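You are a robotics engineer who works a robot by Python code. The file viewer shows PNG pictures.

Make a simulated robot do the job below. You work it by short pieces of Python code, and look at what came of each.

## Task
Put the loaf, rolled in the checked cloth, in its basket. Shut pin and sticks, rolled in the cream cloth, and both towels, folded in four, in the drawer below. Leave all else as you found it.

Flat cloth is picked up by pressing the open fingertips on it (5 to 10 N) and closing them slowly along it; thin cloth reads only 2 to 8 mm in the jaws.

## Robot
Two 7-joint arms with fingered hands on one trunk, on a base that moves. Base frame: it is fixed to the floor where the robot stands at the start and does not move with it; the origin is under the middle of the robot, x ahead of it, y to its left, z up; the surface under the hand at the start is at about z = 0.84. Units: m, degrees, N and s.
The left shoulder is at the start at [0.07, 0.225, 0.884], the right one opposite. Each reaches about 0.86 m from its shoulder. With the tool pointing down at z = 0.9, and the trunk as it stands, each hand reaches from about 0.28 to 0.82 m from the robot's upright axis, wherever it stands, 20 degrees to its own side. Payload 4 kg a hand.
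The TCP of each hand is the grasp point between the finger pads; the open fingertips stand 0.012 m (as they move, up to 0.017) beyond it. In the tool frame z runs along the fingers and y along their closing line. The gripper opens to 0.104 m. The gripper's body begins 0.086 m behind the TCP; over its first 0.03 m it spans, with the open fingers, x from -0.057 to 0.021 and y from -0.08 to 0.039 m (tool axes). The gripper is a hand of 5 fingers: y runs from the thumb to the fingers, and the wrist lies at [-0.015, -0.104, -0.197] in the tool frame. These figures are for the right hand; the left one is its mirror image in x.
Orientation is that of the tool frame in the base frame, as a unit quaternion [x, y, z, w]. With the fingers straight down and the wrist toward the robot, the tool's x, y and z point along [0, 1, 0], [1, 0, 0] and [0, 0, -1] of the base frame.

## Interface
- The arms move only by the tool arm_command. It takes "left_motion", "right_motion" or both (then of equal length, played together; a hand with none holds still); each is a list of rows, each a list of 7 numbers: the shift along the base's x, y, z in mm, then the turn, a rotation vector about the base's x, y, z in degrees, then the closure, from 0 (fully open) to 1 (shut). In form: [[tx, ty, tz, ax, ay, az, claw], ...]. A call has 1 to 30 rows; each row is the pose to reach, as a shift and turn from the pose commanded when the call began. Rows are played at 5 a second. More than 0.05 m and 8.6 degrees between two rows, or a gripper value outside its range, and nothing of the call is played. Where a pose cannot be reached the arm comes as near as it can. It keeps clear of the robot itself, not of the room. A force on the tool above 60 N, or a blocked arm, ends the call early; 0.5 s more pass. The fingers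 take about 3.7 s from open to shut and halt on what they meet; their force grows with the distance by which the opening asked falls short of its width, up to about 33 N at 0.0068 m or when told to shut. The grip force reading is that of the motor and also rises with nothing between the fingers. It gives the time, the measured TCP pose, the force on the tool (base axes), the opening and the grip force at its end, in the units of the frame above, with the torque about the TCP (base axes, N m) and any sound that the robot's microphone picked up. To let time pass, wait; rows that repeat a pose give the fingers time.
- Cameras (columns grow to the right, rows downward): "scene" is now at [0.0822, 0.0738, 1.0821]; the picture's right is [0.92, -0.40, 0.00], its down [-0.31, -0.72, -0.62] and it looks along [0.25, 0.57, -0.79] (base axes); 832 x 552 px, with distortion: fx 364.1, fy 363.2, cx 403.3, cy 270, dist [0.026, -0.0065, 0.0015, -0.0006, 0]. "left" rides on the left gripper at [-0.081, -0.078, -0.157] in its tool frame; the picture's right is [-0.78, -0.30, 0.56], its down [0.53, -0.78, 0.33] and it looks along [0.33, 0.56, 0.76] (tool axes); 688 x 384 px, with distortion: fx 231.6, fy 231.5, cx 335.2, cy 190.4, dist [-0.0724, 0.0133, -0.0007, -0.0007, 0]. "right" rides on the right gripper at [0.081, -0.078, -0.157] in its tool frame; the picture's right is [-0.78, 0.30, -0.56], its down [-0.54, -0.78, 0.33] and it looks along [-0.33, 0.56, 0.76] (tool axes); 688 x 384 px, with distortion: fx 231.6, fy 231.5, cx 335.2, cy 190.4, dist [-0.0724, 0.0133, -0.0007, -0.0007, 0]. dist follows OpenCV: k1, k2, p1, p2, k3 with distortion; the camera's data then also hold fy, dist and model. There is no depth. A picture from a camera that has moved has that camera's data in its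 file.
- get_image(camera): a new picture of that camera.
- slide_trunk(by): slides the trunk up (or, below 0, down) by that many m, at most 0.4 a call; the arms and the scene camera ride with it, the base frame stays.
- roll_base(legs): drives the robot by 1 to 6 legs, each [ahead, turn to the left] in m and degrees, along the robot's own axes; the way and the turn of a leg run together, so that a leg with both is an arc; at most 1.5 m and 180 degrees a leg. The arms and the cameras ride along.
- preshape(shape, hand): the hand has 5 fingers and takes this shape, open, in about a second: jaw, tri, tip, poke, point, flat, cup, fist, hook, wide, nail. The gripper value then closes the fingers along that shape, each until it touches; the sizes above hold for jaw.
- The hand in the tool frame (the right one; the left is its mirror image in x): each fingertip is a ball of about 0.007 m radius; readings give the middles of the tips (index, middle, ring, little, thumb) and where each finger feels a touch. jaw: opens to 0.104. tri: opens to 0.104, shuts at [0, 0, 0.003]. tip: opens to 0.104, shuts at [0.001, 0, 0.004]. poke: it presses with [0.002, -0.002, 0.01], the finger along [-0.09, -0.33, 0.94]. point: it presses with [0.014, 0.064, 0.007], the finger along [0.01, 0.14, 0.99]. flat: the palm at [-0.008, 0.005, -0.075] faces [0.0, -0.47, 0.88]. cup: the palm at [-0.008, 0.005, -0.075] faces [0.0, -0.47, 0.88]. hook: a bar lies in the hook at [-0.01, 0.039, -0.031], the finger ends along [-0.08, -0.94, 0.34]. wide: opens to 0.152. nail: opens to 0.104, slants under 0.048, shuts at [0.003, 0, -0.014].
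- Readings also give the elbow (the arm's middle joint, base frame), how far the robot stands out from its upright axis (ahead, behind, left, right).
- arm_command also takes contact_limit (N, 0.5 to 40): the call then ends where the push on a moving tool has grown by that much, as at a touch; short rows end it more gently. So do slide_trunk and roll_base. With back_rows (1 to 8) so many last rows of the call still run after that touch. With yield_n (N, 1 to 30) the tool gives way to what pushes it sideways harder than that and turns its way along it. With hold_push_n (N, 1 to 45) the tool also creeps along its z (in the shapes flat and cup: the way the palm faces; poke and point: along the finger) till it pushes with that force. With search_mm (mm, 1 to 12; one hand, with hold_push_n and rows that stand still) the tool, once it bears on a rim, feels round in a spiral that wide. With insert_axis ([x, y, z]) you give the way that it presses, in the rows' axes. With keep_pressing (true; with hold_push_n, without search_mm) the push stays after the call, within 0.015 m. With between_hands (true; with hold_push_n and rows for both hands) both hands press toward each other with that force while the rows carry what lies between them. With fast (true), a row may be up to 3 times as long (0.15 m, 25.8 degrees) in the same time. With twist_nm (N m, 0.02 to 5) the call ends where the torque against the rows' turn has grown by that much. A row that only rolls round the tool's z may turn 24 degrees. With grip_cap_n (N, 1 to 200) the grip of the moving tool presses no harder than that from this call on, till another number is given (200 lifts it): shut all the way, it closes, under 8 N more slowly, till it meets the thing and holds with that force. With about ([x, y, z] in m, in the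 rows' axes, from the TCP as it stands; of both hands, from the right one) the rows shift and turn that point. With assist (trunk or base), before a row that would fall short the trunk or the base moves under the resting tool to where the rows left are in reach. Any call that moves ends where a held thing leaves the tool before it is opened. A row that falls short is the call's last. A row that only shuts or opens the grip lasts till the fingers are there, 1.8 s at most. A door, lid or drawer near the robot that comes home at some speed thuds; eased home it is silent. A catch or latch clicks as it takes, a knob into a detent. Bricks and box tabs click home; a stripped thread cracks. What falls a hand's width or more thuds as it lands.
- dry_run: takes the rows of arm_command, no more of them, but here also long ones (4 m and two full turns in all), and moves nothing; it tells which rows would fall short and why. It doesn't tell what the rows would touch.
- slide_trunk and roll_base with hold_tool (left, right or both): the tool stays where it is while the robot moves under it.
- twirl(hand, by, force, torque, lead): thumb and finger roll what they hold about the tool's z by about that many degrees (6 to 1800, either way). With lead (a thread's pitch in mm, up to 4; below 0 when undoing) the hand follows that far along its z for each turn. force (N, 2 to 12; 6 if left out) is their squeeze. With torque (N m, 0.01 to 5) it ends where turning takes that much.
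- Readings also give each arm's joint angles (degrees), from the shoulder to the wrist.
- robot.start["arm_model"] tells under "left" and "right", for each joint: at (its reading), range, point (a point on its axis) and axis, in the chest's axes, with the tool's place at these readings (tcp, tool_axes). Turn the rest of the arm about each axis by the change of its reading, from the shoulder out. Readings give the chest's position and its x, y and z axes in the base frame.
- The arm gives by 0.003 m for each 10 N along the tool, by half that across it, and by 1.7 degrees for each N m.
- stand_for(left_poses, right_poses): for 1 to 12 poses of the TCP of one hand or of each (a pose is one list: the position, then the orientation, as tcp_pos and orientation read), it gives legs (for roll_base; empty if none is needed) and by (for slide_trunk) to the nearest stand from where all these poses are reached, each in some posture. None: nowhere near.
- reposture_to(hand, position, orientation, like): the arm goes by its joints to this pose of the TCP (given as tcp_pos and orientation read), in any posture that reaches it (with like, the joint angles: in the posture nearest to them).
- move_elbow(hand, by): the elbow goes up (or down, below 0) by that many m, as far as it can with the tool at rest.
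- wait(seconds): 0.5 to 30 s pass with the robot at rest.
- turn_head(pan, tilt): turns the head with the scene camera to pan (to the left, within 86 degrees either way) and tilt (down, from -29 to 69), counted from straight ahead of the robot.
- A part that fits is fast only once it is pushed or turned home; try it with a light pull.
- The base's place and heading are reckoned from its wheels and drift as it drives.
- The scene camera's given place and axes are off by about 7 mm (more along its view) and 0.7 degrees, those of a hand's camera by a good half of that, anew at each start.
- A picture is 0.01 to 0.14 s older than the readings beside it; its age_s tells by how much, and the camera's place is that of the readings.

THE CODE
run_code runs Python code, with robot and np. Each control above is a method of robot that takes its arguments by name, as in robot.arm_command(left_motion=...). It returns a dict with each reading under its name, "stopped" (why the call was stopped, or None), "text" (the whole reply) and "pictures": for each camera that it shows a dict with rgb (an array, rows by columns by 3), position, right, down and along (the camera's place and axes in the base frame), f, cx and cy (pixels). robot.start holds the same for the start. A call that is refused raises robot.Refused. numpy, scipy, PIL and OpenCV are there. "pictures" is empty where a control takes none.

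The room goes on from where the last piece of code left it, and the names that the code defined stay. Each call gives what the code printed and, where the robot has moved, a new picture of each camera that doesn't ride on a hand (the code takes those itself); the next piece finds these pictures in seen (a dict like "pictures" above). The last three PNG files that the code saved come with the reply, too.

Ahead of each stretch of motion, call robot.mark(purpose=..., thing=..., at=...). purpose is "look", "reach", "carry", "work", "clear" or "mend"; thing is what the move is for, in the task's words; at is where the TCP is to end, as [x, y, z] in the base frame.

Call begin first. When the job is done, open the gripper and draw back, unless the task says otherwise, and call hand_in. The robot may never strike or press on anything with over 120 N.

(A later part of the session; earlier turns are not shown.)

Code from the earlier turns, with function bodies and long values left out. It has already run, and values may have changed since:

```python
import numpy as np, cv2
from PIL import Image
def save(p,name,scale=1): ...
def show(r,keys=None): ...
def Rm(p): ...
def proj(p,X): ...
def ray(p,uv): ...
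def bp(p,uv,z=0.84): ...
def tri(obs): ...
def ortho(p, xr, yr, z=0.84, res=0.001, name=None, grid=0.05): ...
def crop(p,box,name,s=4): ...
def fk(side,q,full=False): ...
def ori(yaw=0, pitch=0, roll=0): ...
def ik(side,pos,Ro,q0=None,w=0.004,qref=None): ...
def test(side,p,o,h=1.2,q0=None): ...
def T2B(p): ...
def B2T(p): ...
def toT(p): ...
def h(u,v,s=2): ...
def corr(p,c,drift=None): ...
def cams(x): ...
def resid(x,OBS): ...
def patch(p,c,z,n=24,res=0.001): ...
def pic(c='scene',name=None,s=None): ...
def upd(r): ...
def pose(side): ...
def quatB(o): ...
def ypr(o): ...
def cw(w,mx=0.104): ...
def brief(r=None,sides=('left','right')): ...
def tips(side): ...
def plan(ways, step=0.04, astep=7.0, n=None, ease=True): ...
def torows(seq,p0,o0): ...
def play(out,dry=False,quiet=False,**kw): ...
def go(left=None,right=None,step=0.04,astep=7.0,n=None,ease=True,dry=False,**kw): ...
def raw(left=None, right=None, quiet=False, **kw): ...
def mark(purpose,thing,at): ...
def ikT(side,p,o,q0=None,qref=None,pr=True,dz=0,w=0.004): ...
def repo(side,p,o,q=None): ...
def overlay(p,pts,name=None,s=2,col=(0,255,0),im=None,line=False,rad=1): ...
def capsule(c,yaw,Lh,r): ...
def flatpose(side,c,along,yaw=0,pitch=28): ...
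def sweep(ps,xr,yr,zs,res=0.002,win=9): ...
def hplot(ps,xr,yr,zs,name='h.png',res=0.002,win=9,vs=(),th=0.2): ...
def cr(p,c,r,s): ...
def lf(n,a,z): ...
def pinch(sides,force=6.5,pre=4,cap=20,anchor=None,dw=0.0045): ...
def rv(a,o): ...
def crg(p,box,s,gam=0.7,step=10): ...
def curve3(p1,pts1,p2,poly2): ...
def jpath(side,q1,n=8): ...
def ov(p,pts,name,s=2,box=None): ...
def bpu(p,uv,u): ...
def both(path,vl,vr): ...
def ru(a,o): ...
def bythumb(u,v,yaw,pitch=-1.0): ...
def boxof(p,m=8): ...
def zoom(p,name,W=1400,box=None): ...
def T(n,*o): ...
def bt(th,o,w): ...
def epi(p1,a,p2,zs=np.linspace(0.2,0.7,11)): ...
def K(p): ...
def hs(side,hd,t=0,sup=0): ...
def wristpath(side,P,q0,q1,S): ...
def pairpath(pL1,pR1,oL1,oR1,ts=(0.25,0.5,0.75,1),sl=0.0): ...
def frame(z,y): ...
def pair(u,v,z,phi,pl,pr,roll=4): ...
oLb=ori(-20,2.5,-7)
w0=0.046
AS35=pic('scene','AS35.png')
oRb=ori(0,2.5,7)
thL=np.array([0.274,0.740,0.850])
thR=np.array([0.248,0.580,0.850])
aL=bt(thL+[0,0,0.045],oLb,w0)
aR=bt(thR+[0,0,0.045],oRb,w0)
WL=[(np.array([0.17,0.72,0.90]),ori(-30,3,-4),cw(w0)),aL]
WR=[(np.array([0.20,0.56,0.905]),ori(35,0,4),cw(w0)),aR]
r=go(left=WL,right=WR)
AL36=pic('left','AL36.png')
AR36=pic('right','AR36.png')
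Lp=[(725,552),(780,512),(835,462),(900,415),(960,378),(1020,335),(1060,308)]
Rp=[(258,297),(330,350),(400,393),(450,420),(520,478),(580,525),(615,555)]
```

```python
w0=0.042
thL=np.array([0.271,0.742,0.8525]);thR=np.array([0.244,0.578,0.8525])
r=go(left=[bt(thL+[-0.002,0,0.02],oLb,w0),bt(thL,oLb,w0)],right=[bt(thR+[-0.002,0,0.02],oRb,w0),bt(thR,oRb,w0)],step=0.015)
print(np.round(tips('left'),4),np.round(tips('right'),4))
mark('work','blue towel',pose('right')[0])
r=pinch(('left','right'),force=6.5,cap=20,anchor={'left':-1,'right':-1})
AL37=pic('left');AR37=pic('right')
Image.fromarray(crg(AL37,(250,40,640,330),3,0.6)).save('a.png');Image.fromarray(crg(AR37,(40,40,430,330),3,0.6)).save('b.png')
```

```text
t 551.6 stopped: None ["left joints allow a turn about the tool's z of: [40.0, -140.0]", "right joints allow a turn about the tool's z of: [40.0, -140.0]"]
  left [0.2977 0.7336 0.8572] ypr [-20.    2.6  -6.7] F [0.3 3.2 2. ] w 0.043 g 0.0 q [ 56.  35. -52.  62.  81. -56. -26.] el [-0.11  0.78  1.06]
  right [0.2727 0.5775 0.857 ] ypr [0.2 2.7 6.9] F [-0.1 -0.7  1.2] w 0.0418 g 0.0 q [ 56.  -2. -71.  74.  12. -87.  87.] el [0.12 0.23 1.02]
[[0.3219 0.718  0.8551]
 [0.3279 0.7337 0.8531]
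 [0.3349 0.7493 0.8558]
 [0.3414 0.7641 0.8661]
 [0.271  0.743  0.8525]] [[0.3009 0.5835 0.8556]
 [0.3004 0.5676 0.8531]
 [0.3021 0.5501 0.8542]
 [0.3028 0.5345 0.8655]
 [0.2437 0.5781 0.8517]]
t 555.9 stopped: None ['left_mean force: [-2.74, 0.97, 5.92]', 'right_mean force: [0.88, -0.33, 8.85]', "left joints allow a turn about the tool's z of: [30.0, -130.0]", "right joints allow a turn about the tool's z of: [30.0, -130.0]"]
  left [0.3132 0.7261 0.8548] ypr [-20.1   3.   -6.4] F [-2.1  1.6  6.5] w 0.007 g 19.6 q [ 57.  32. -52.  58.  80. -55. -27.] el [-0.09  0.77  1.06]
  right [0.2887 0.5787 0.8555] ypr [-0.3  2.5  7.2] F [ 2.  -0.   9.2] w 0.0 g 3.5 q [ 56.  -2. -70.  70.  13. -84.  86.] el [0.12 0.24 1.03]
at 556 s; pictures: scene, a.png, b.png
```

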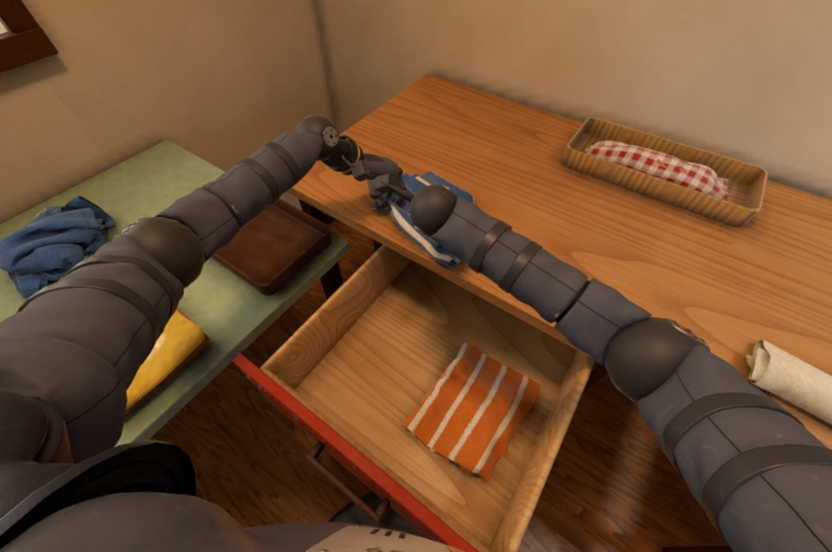

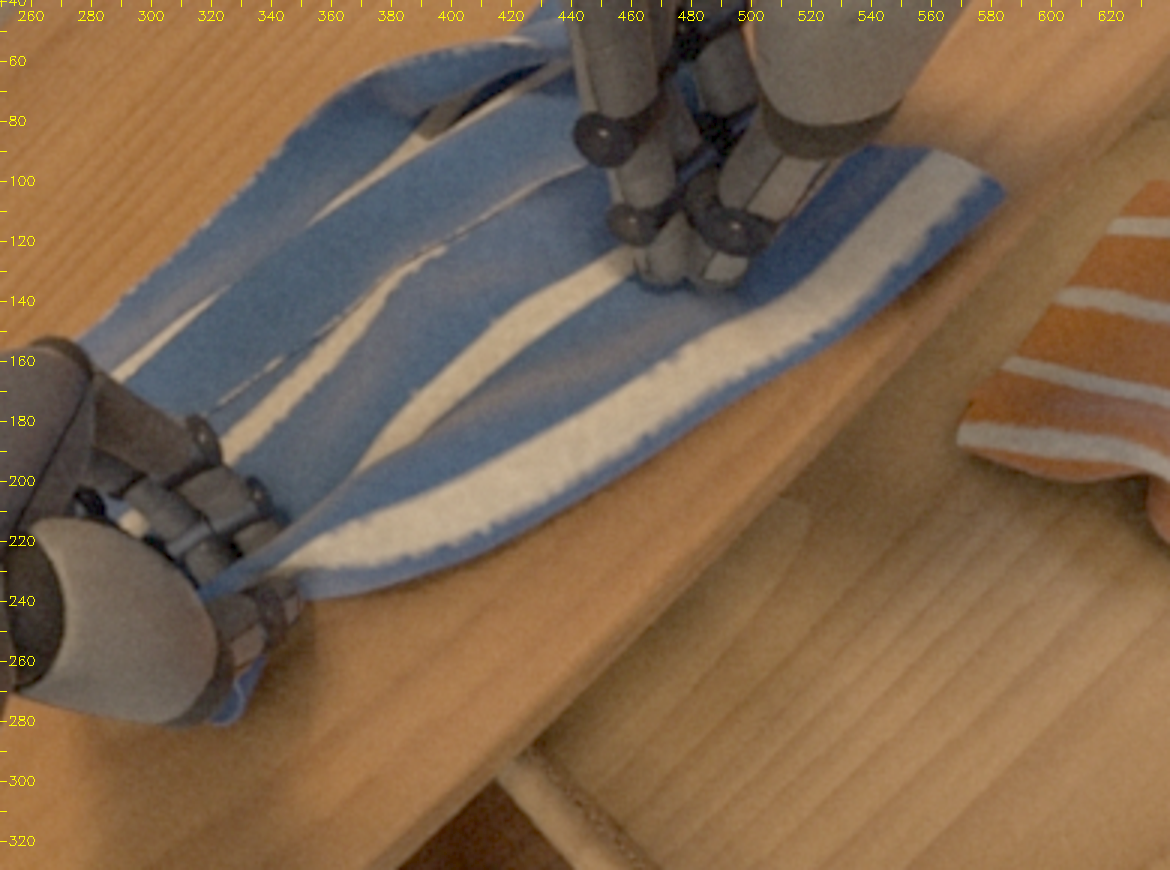

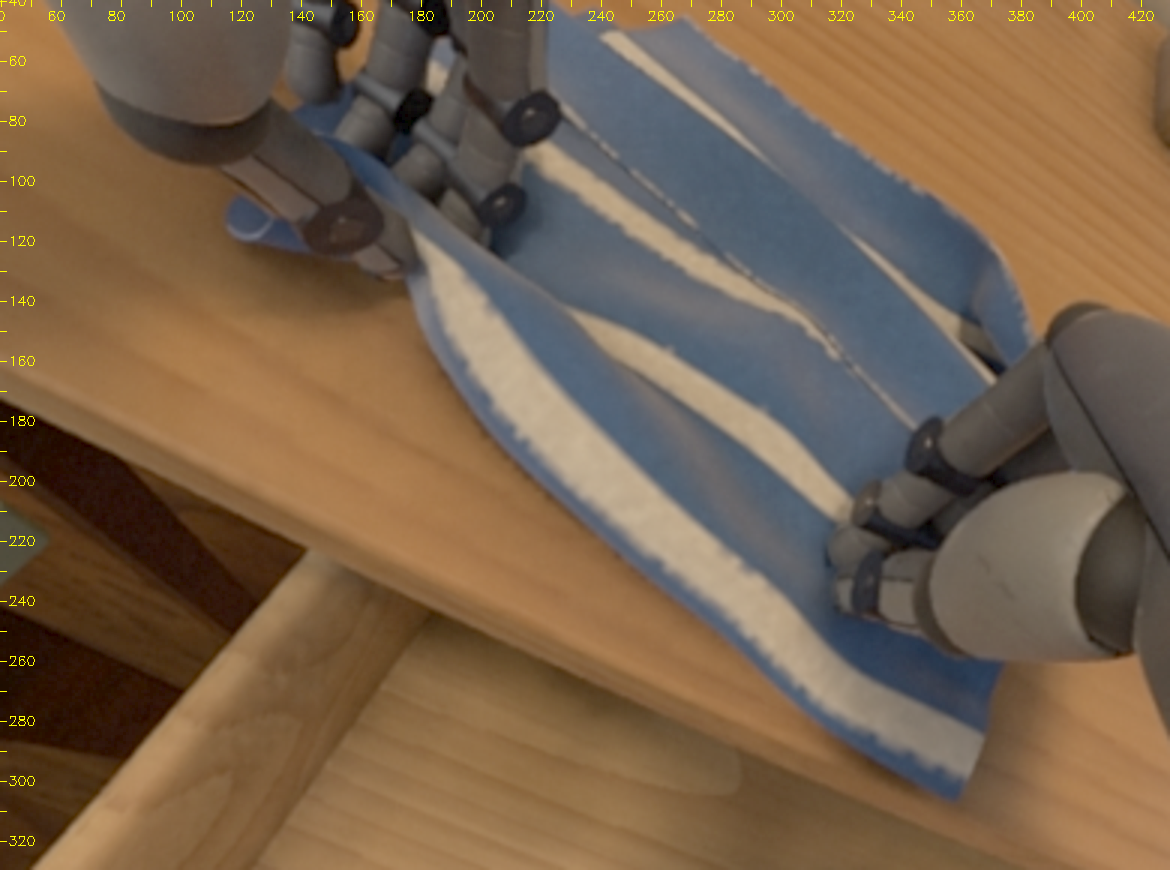

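```python
print(np.round(bp(AR37,[(303,272),(311,262),(318,256),(322,206),(305,190),(359,305),(366,285)],0.853),3))
print(np.round(bp(AL37,[(520,158),(512,147),(456,125),(584,104)],0.853),3))
print(np.round(tips('right'),4),np.round(tips('left'),4))
ortho(AR37,(0.22,0.38),(0.5,0.80),0.853,0.00025,'b.png',grid=0.02);
```

```text
[[0.25  0.59  0.853]
 [0.259 0.586 0.853]
 [0.265 0.583 0.853]
 [0.307 0.593 0.853]
 [0.314 0.612 0.853]
 [0.243 0.538 0.853]
 [0.26  0.536 0.853]]
[[0.251 0.597 0.853]
 [0.26  0.592 0.853]
 [0.305 0.594 0.853]
 [0.243 0.54  0.853]]
[[0.2948 0.5848 0.8519]
 [0.2917 0.5683 0.8504]
 [0.2889 0.5514 0.8517]
 [0.2905 0.5352 0.8617]
 [0.2851 0.579  0.8513]] [[0.3213 0.7163 0.852 ]
 [0.3254 0.7327 0.8525]
 [0.3301 0.7501 0.8518]
 [0.3351 0.7644 0.8626]
 [0.3078 0.7263 0.8534]]
at 556 s; pictures: b.png
```

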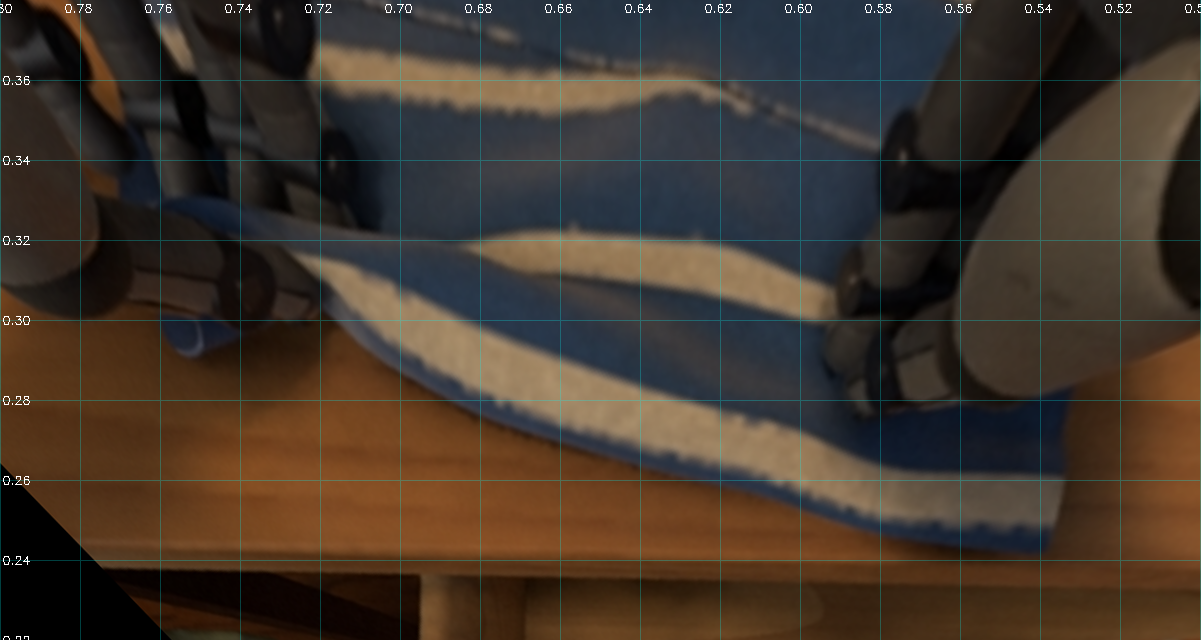

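```python
pR,oR=pose('right');w0=0.04
oRb=ori(3,6.5,6);thR=np.array([0.2435,0.584,0.8485])
W=[(pR+[0,0,0.012],oR,cw(0.012)),bt(thR+[-0.002,0,0.026],oRb,w0),bt(thR+[-0.002,0,0.01],oRb,w0),bt(thR,oRb,w0)]
print(AL37['position'],W[-1][0]+oRb@[0.081,-0.078,-0.157])
r=go(right=W,step=0.012,dry=True)
if 'every row' in r['text']:
    mark('mend','blue towel',W[-1][0])
    r=go(right=W,step=0.012)
    print(np.round(tips('right'),4))
    AL38=pic('left');AR38=pic('right')
    Image.fromarray(crg(AL38,(380,40,640,250),4,0.6)).save('a.png');Image.fromarray(crg(AR38,(200,130,430,330),5,0.6)).save('b.png')
```

```text
[0.2097 0.6965 1.02  ] [0.1719 0.6449 1.0094]
8 rows; every row is in reach
right fingertips at the last pose, as now bent (base frame): [[0.146, 0.637, 0.846], [0.147, 0.618, 0.845], [0.15, 0.602, 0.847], [0.154, 0.586, 0.858], [0.139, 0.627, 0.845]]
t 558.0 stopped: None ['right_touch: [-, -, -, -, [-0.0011, -0.0292, 0.01]]', "right joints allow a turn about the tool's z of: [40.0, -80.0]"]
  right [0.2695 0.5842 0.8531] ypr [3.2 6.4 6. ] F [-1.1 -1.2  6.8] w 0.0396 g 0.0 q [ 59.  -2. -78.  73.  13. -85.  91.] el [0.13 0.23 1.04]
[[0.2962 0.5918 0.8527]
 [0.2973 0.5748 0.8515]
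 [0.2974 0.5589 0.8525]
 [0.2993 0.5412 0.8638]
 [0.242  0.5827 0.8469]]
at 558 s; pictures: scene, a.png, b.png
```

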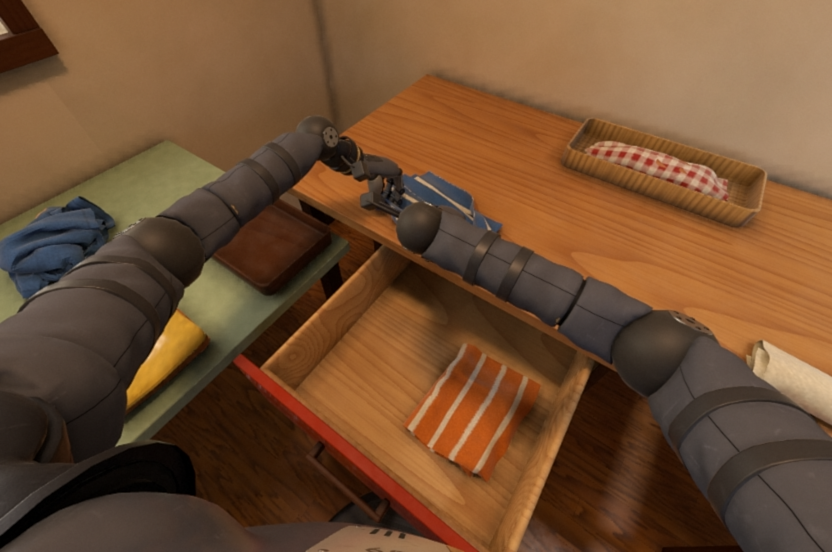

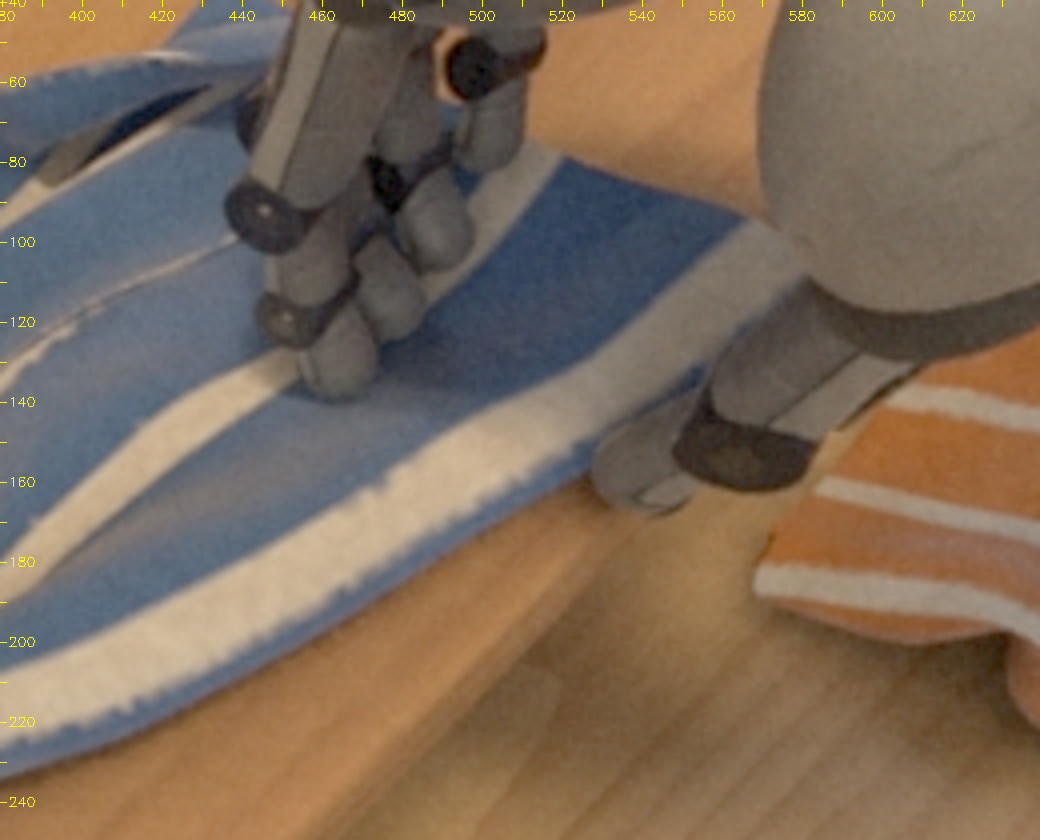

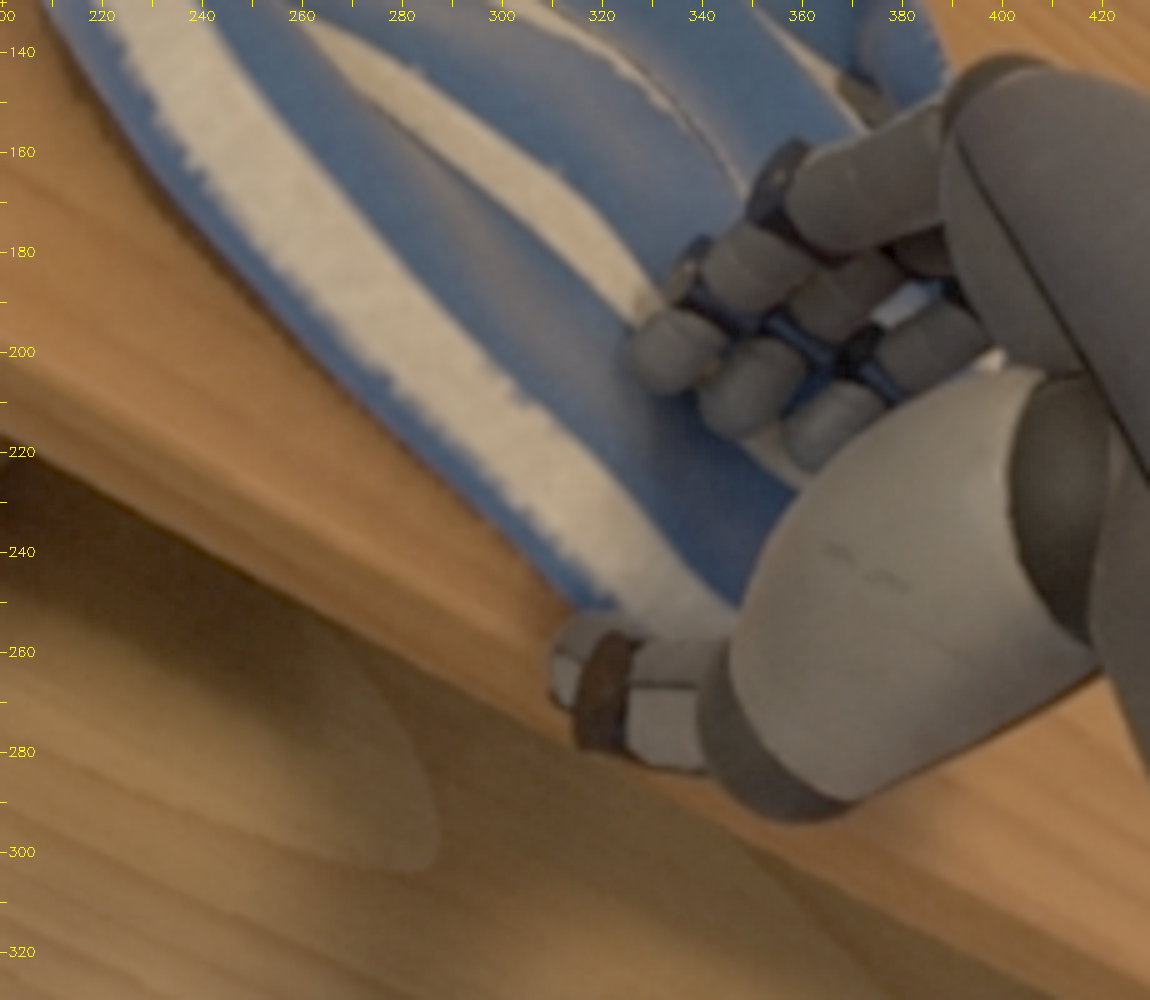

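```python
r=pinch(('right',),force=7,cap=20,anchor={'right':-1},pre=2)
print(np.round(tips('right'),4));brief(None,('left',))
AL39=pic('left');AR39=pic('right')
Image.fromarray(crg(AL39,(250,40,640,330),3,0.6)).save('a.png');Image.fromarray(crg(AR39,(40,40,430,330),3,0.6)).save('b.png')
```

```text
t 561.9 stopped: None ['left_mean force: [-0.69, 0.56, 4.6]', 'right_mean force: [-23.46, -8.83, 4.06]', 'right_touch: [-, -, -, -, [-0.0086, -0.0309, 0.0118]]', "right joints allow a turn about the tool's z of: [40.0, -130.0]"]
  right [0.271  0.5869 0.8544] ypr [3.4 5.1 6.2] F [-25.8  -3.5   3.7] w 0.006 g 20.3 q [ 59.  -2. -78.  72.  15. -84.  89.] el [0.13 0.23 1.04]
[[0.2685 0.5917 0.8561]
 [0.277  0.576  0.8527]
 [0.2796 0.5602 0.8528]
 [0.2809 0.5434 0.8622]
 [0.2448 0.5844 0.8468]]
  left [0.3107 0.7263 0.8553] ypr [-20.1   3.1  -6.5] F [-0.5  0.7  4.4] w 0.0048 g 20.1 q [ 57.  32. -52.  57.  80. -55. -28.] el [-0.09  0.77  1.06]
at 562 s; pictures: scene, a.png, b.png
```

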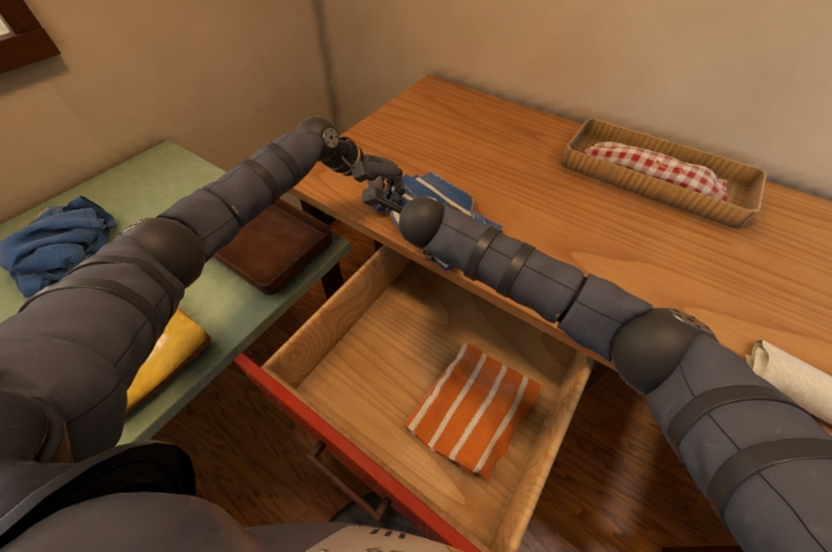

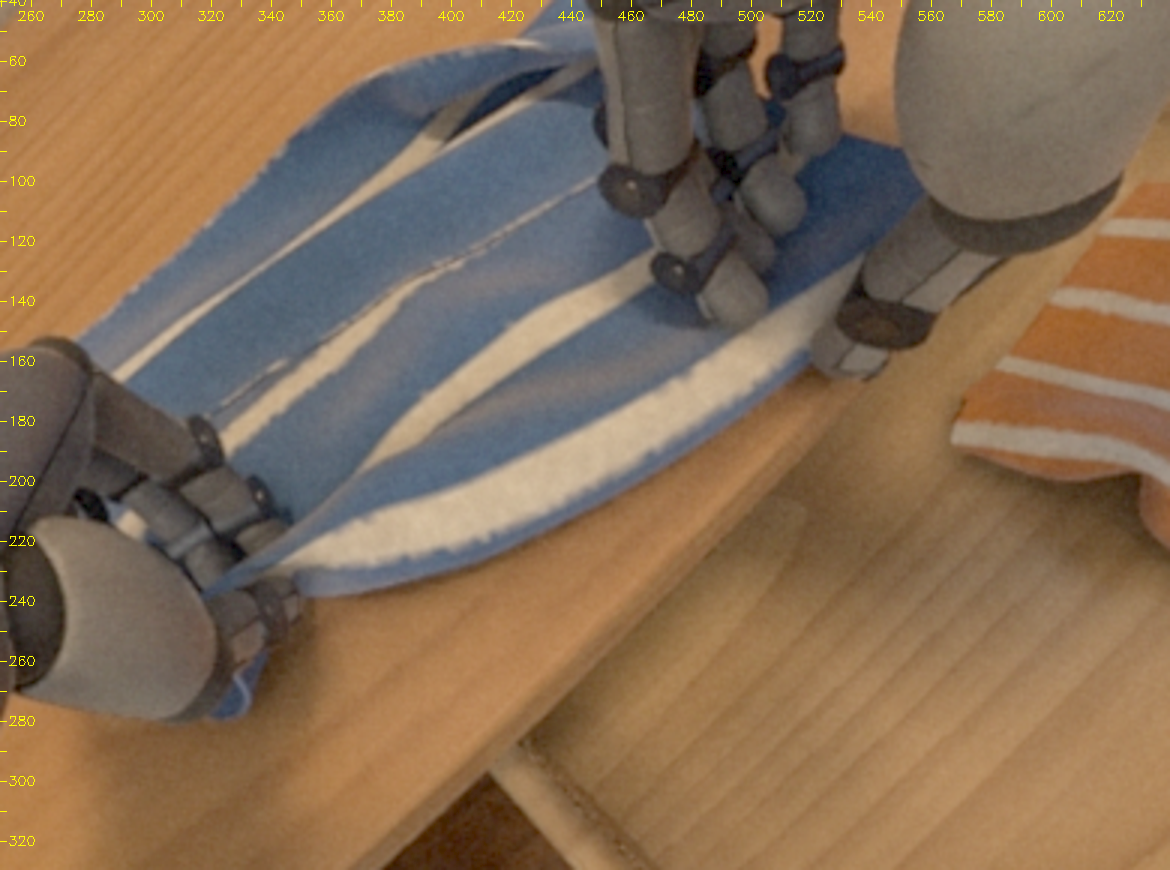

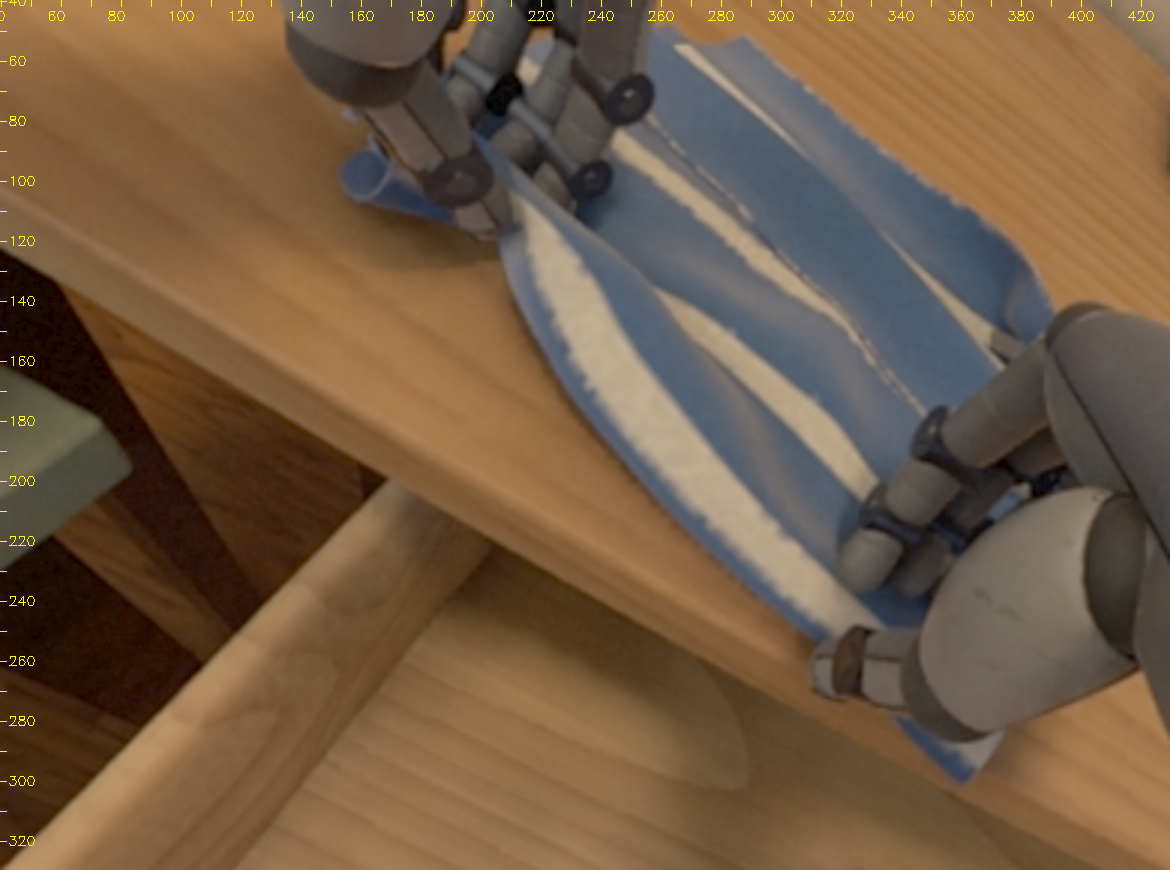

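```python
mark('mend','blue towel',[0.28,0.588,0.856])
r=raw(right=[[-0.012,0,0.002,cw(0.012)],[-0.014,0,0.012,cw(0.022)],[-0.012,0,0.02,cw(0.034)]])
AL40=pic('left');AR40=pic('right')
ortho(AR40,(0.22,0.38),(0.5,0.80),0.853,0.00025,'b.png',grid=0.02)
Image.fromarray(crg(AL40,(380,40,640,250),4,0.6)).save('a.png');print(np.round(tips('right'),4))
```

```text
t 563.7 stopped: None ["right joints allow a turn about the tool's z of: [40.0, -140.0]"]
  right [0.2734 0.5849 0.8722] ypr [3.2 6.4 6. ] F [-1.6  0.2  0.5] w 0.0331 g 0.1 q [ 60.  -2. -77.  75.  14. -87.  89.] el [0.13 0.23 1.04]
[[0.2972 0.5915 0.8718]
 [0.2988 0.5753 0.87  ]
 [0.2985 0.5595 0.873 ]
 [0.3007 0.5421 0.8823]
 [0.2484 0.5841 0.8661]]
at 564 s; pictures: scene, b.png, a.png
```

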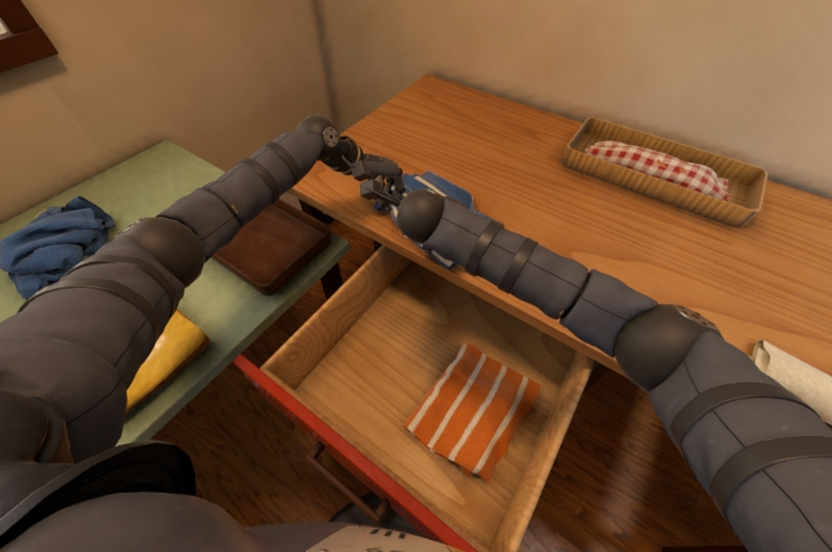

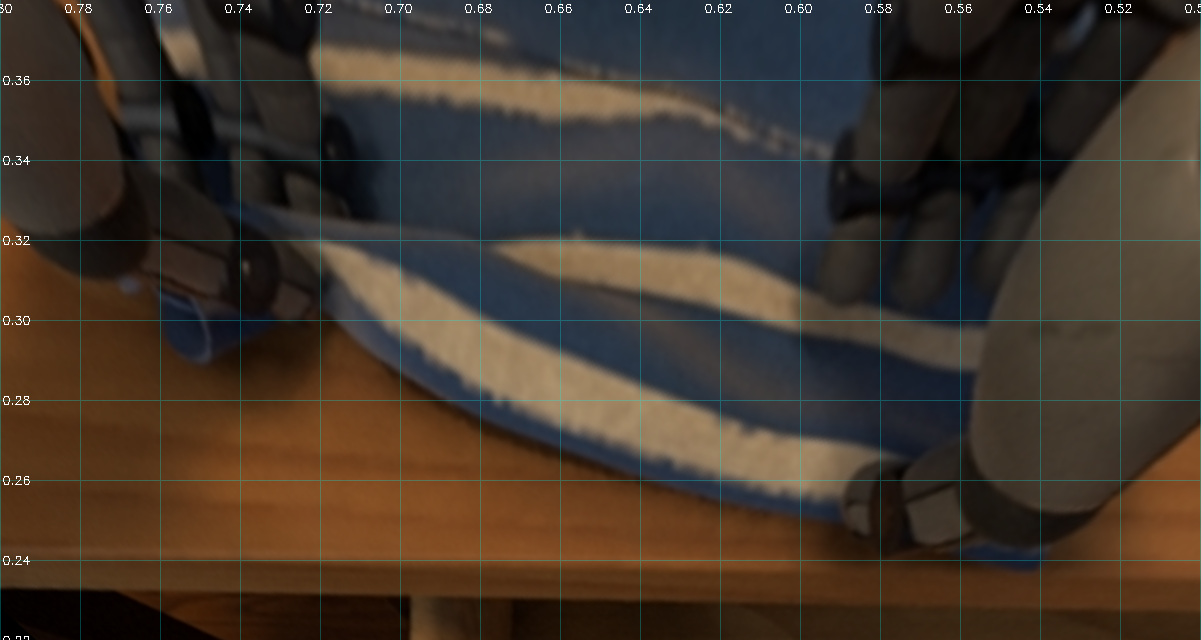

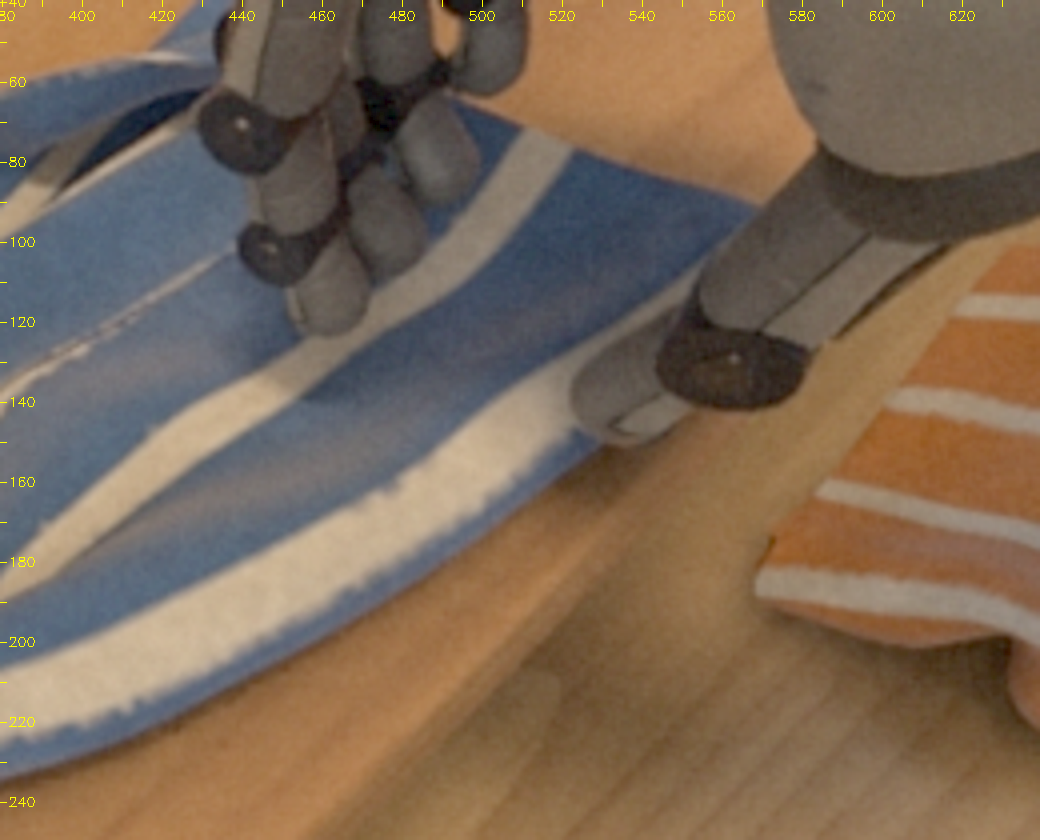

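```python
w0=0.04;oRb=ori(3,1.5,5);thR=np.array([0.255,0.587,0.8535])
W=[bt(thR+[0,0,0.012],oRb,w0),bt(thR,oRb,w0)]
r=go(right=W,step=0.012)
r=pinch(('right',),force=7,cap=20,pre=4,dw=0.0035)
print(np.round(tips('right'),4));brief(None,('left',))
AL41=pic('left');AR41=pic('right')
Image.fromarray(crg(AL41,(250,40,640,330),3,0.6)).save('a.png');Image.fromarray(crg(AR41,(40,40,430,330),3,0.6)).save('b.png')
```

```text
t 564.8 stopped: None ["right joints allow a turn about the tool's z of: [30.0, -120.0]"]
  right [0.2829 0.5876 0.8574] ypr [3.2 1.4 4.6] F [ 0.1 -0.2  0.4] w 0.0394 g 0.1 q [ 65.  -2. -82.  68.  26. -82.  89.] el [0.14 0.24 1.07]
t 568.3 stopped: None ['left_mean force: [-0.46, 0.9, 6.1]', 'right_mean force: [1.09, -0.86, 6.11]', "right joints allow a turn about the tool's z of: [30.0, -120.0]"]
  right [0.2829 0.5893 0.8535] ypr [3.4 1.6 4.7] F [ 0.8 -1.   8.4] w 0.011 g 20.0 q [ 65.  -3. -82.  67.  25. -81.  89.] el [0.14 0.24 1.06]
[[0.2947 0.5962 0.8513]
 [0.2952 0.5788 0.8495]
 [0.293  0.5623 0.8495]
 [0.2946 0.5463 0.8621]
 [0.2804 0.5913 0.8548]]
  left [0.3136 0.7257 0.855 ] ypr [-20.1   3.1  -6.6] F [0.  1.  5.7] w 0.0046 g 20.1 q [ 57.  32. -52.  57.  80. -56. -27.] el [-0.09  0.77  1.06]
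at 568 s; pictures: scene, a.png, b.png
```

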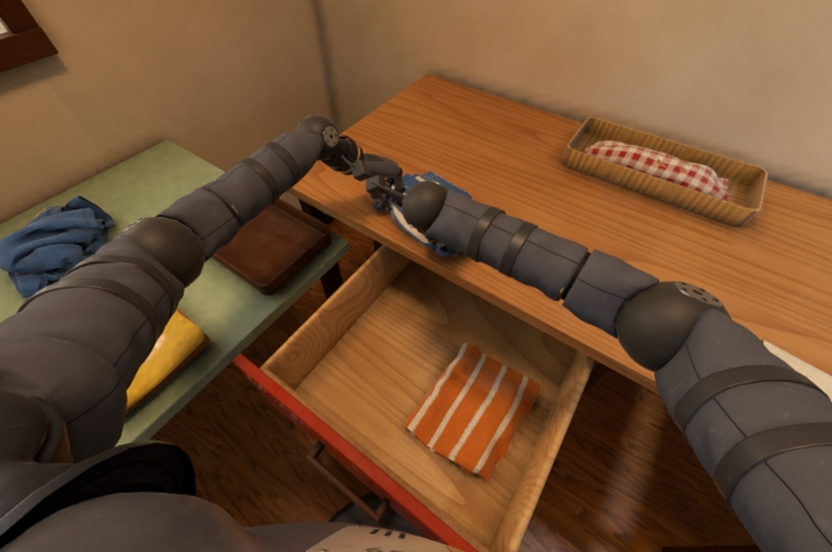

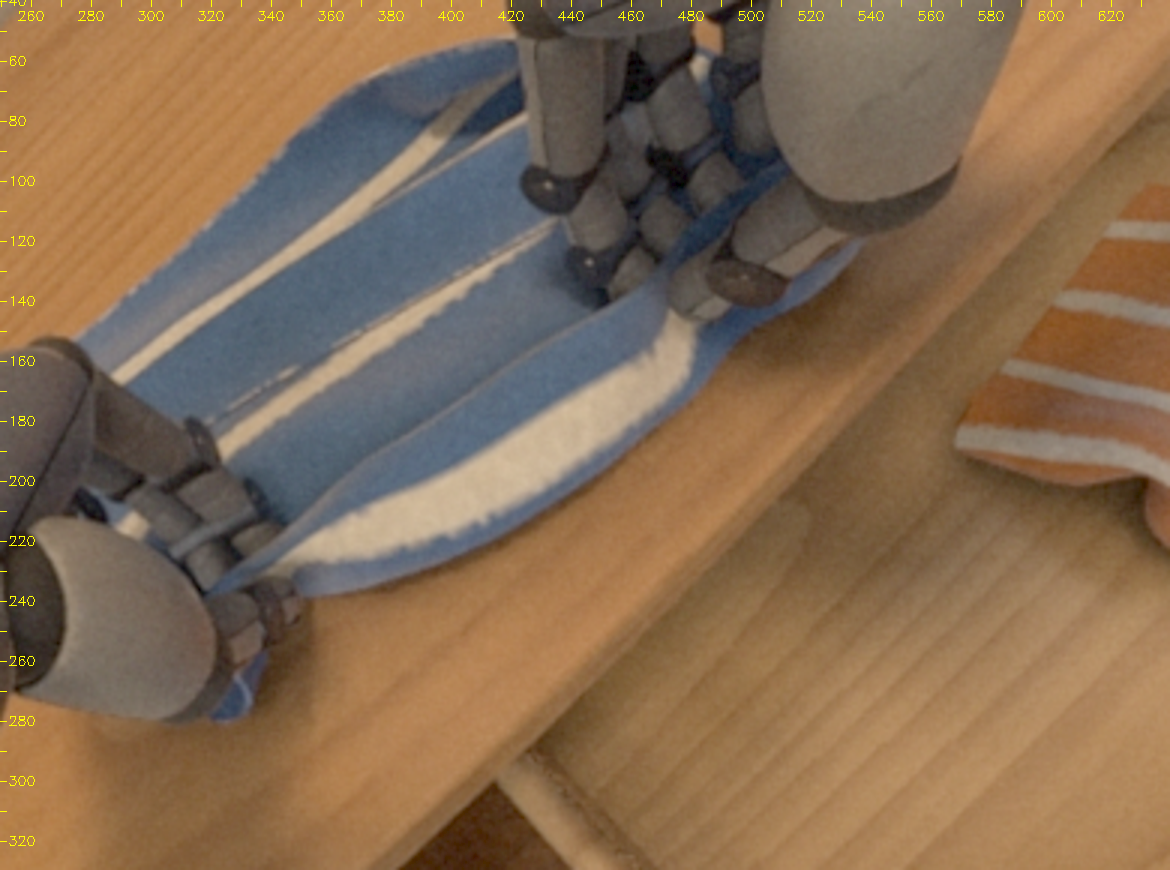

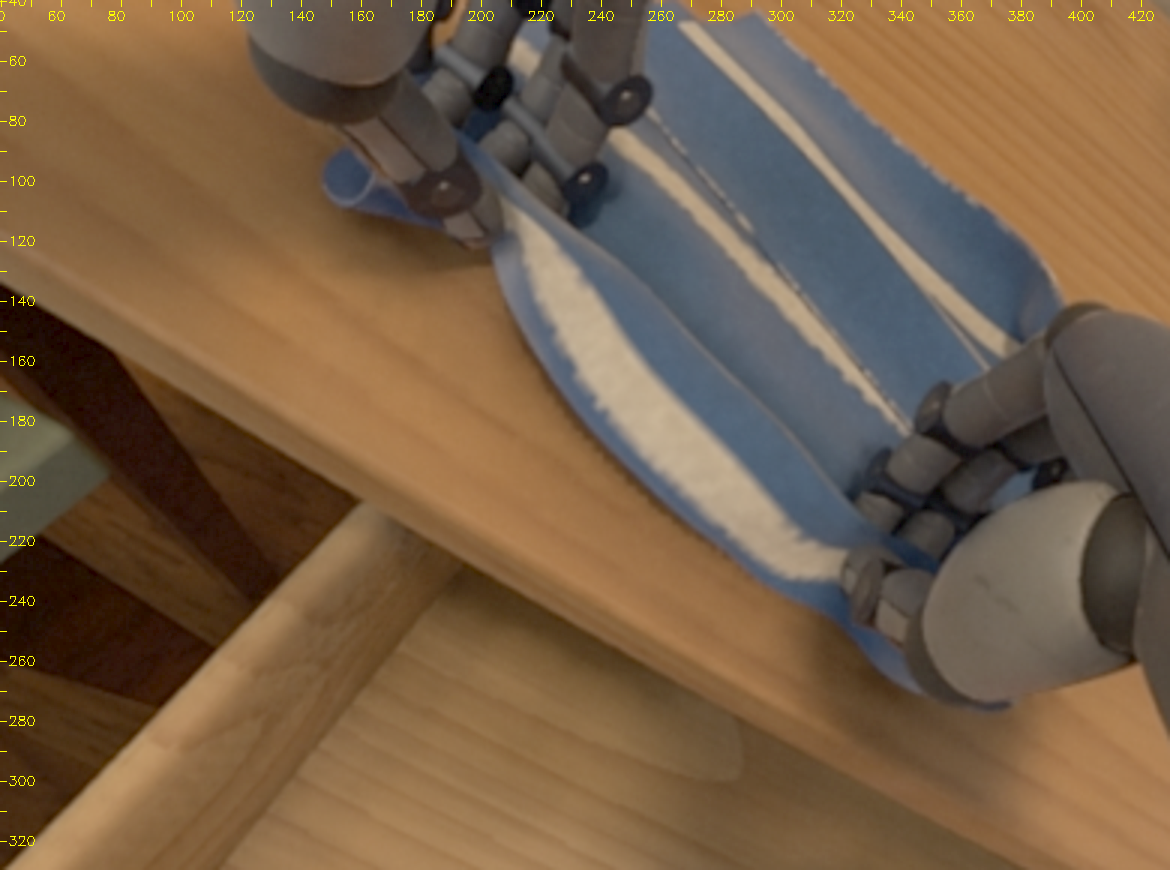

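```python
pL,oL=pose('left');pR,oR=pose('right');print(np.linalg.norm(pL-pR))
oL1=ori(-12,0,-5);oR1=ori(14,0,9)
WL=[(pL+[0.003,0,0.04],oL,1),(np.array([0.315,0.705,0.99]),ori(-16,2,-6),1),(np.array([0.30,0.685,1.065]),oL1,1)]
WR=[(pR+[0.003,0,0.04],oR,1),(np.array([0.30,0.565,0.99]),ori(9,1,7),1),(np.array([0.30,0.543,1.065]),oR1,1)]
out=plan({'left':WL,'right':WR},0.025,6)
print(np.round([np.linalg.norm(a[0]+a[1]@[-0.081,-0.078,-0.157]-b[0]-b[1]@[0.081,-0.078,-0.157]) for a,b in zip(out['left'],out['right'])],3))
r=play(out,dry=True)
if 'every row' in r['text']:
    mark('carry','blue towel',[0.04,0.50,0.66])
    r=play(out)
    AL42=pic('left','AL42.png');AR42=pic('right','AR42.png');AS42=pic('scene')
    Image.fromarray(crg(AS42,(330,60,560,290),5,0.7)).save('c.png')
```

```text
0.13991836905853355
[0.046 0.047 0.047 0.048 0.049 0.051 0.053 0.054 0.055 0.056 0.057 0.058]
12 rows; every row is in reach
left fingertips at the last pose, as now bent (base frame): [[0.161, 0.728, 1.056], [0.158, 0.744, 1.056], [0.153, 0.761, 1.058], [0.156, 0.776, 1.068], [0.145, 0.731, 1.059]]
right fingertips at the last pose, as now bent (base frame): [[0.189, 0.604, 1.059], [0.196, 0.589, 1.057], [0.201, 0.572, 1.056], [0.209, 0.557, 1.066], [0.178, 0.594, 1.063]]
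t 571.9 stopped: None ["left joints allow a turn about the tool's z of: [70.0, -140.0]", "right joints allow a turn about the tool's z of: [80.0, -130.0]"]
  left [0.2991 0.6862 1.0597] ypr [-11.7  -0.3  -5.5] F [ 0.3  0.3 -0.7] w 0.0046 g 20.2 q [ 74.  36. -54.  78.  73. -76.   6.] el [-0.08  0.8   1.14]
  right [0.2998 0.5427 1.061 ] ypr [13.6 -0.1  9.2] F [-0.3  0.4  0.5] w 0.0031 g 19.9 q [ 81.  11. -70.  86.  46. -90.  75.] el [0.19 0.18 1.16]
at 573 s; pictures: scene, AL42.png, AR42.png, c.png
```

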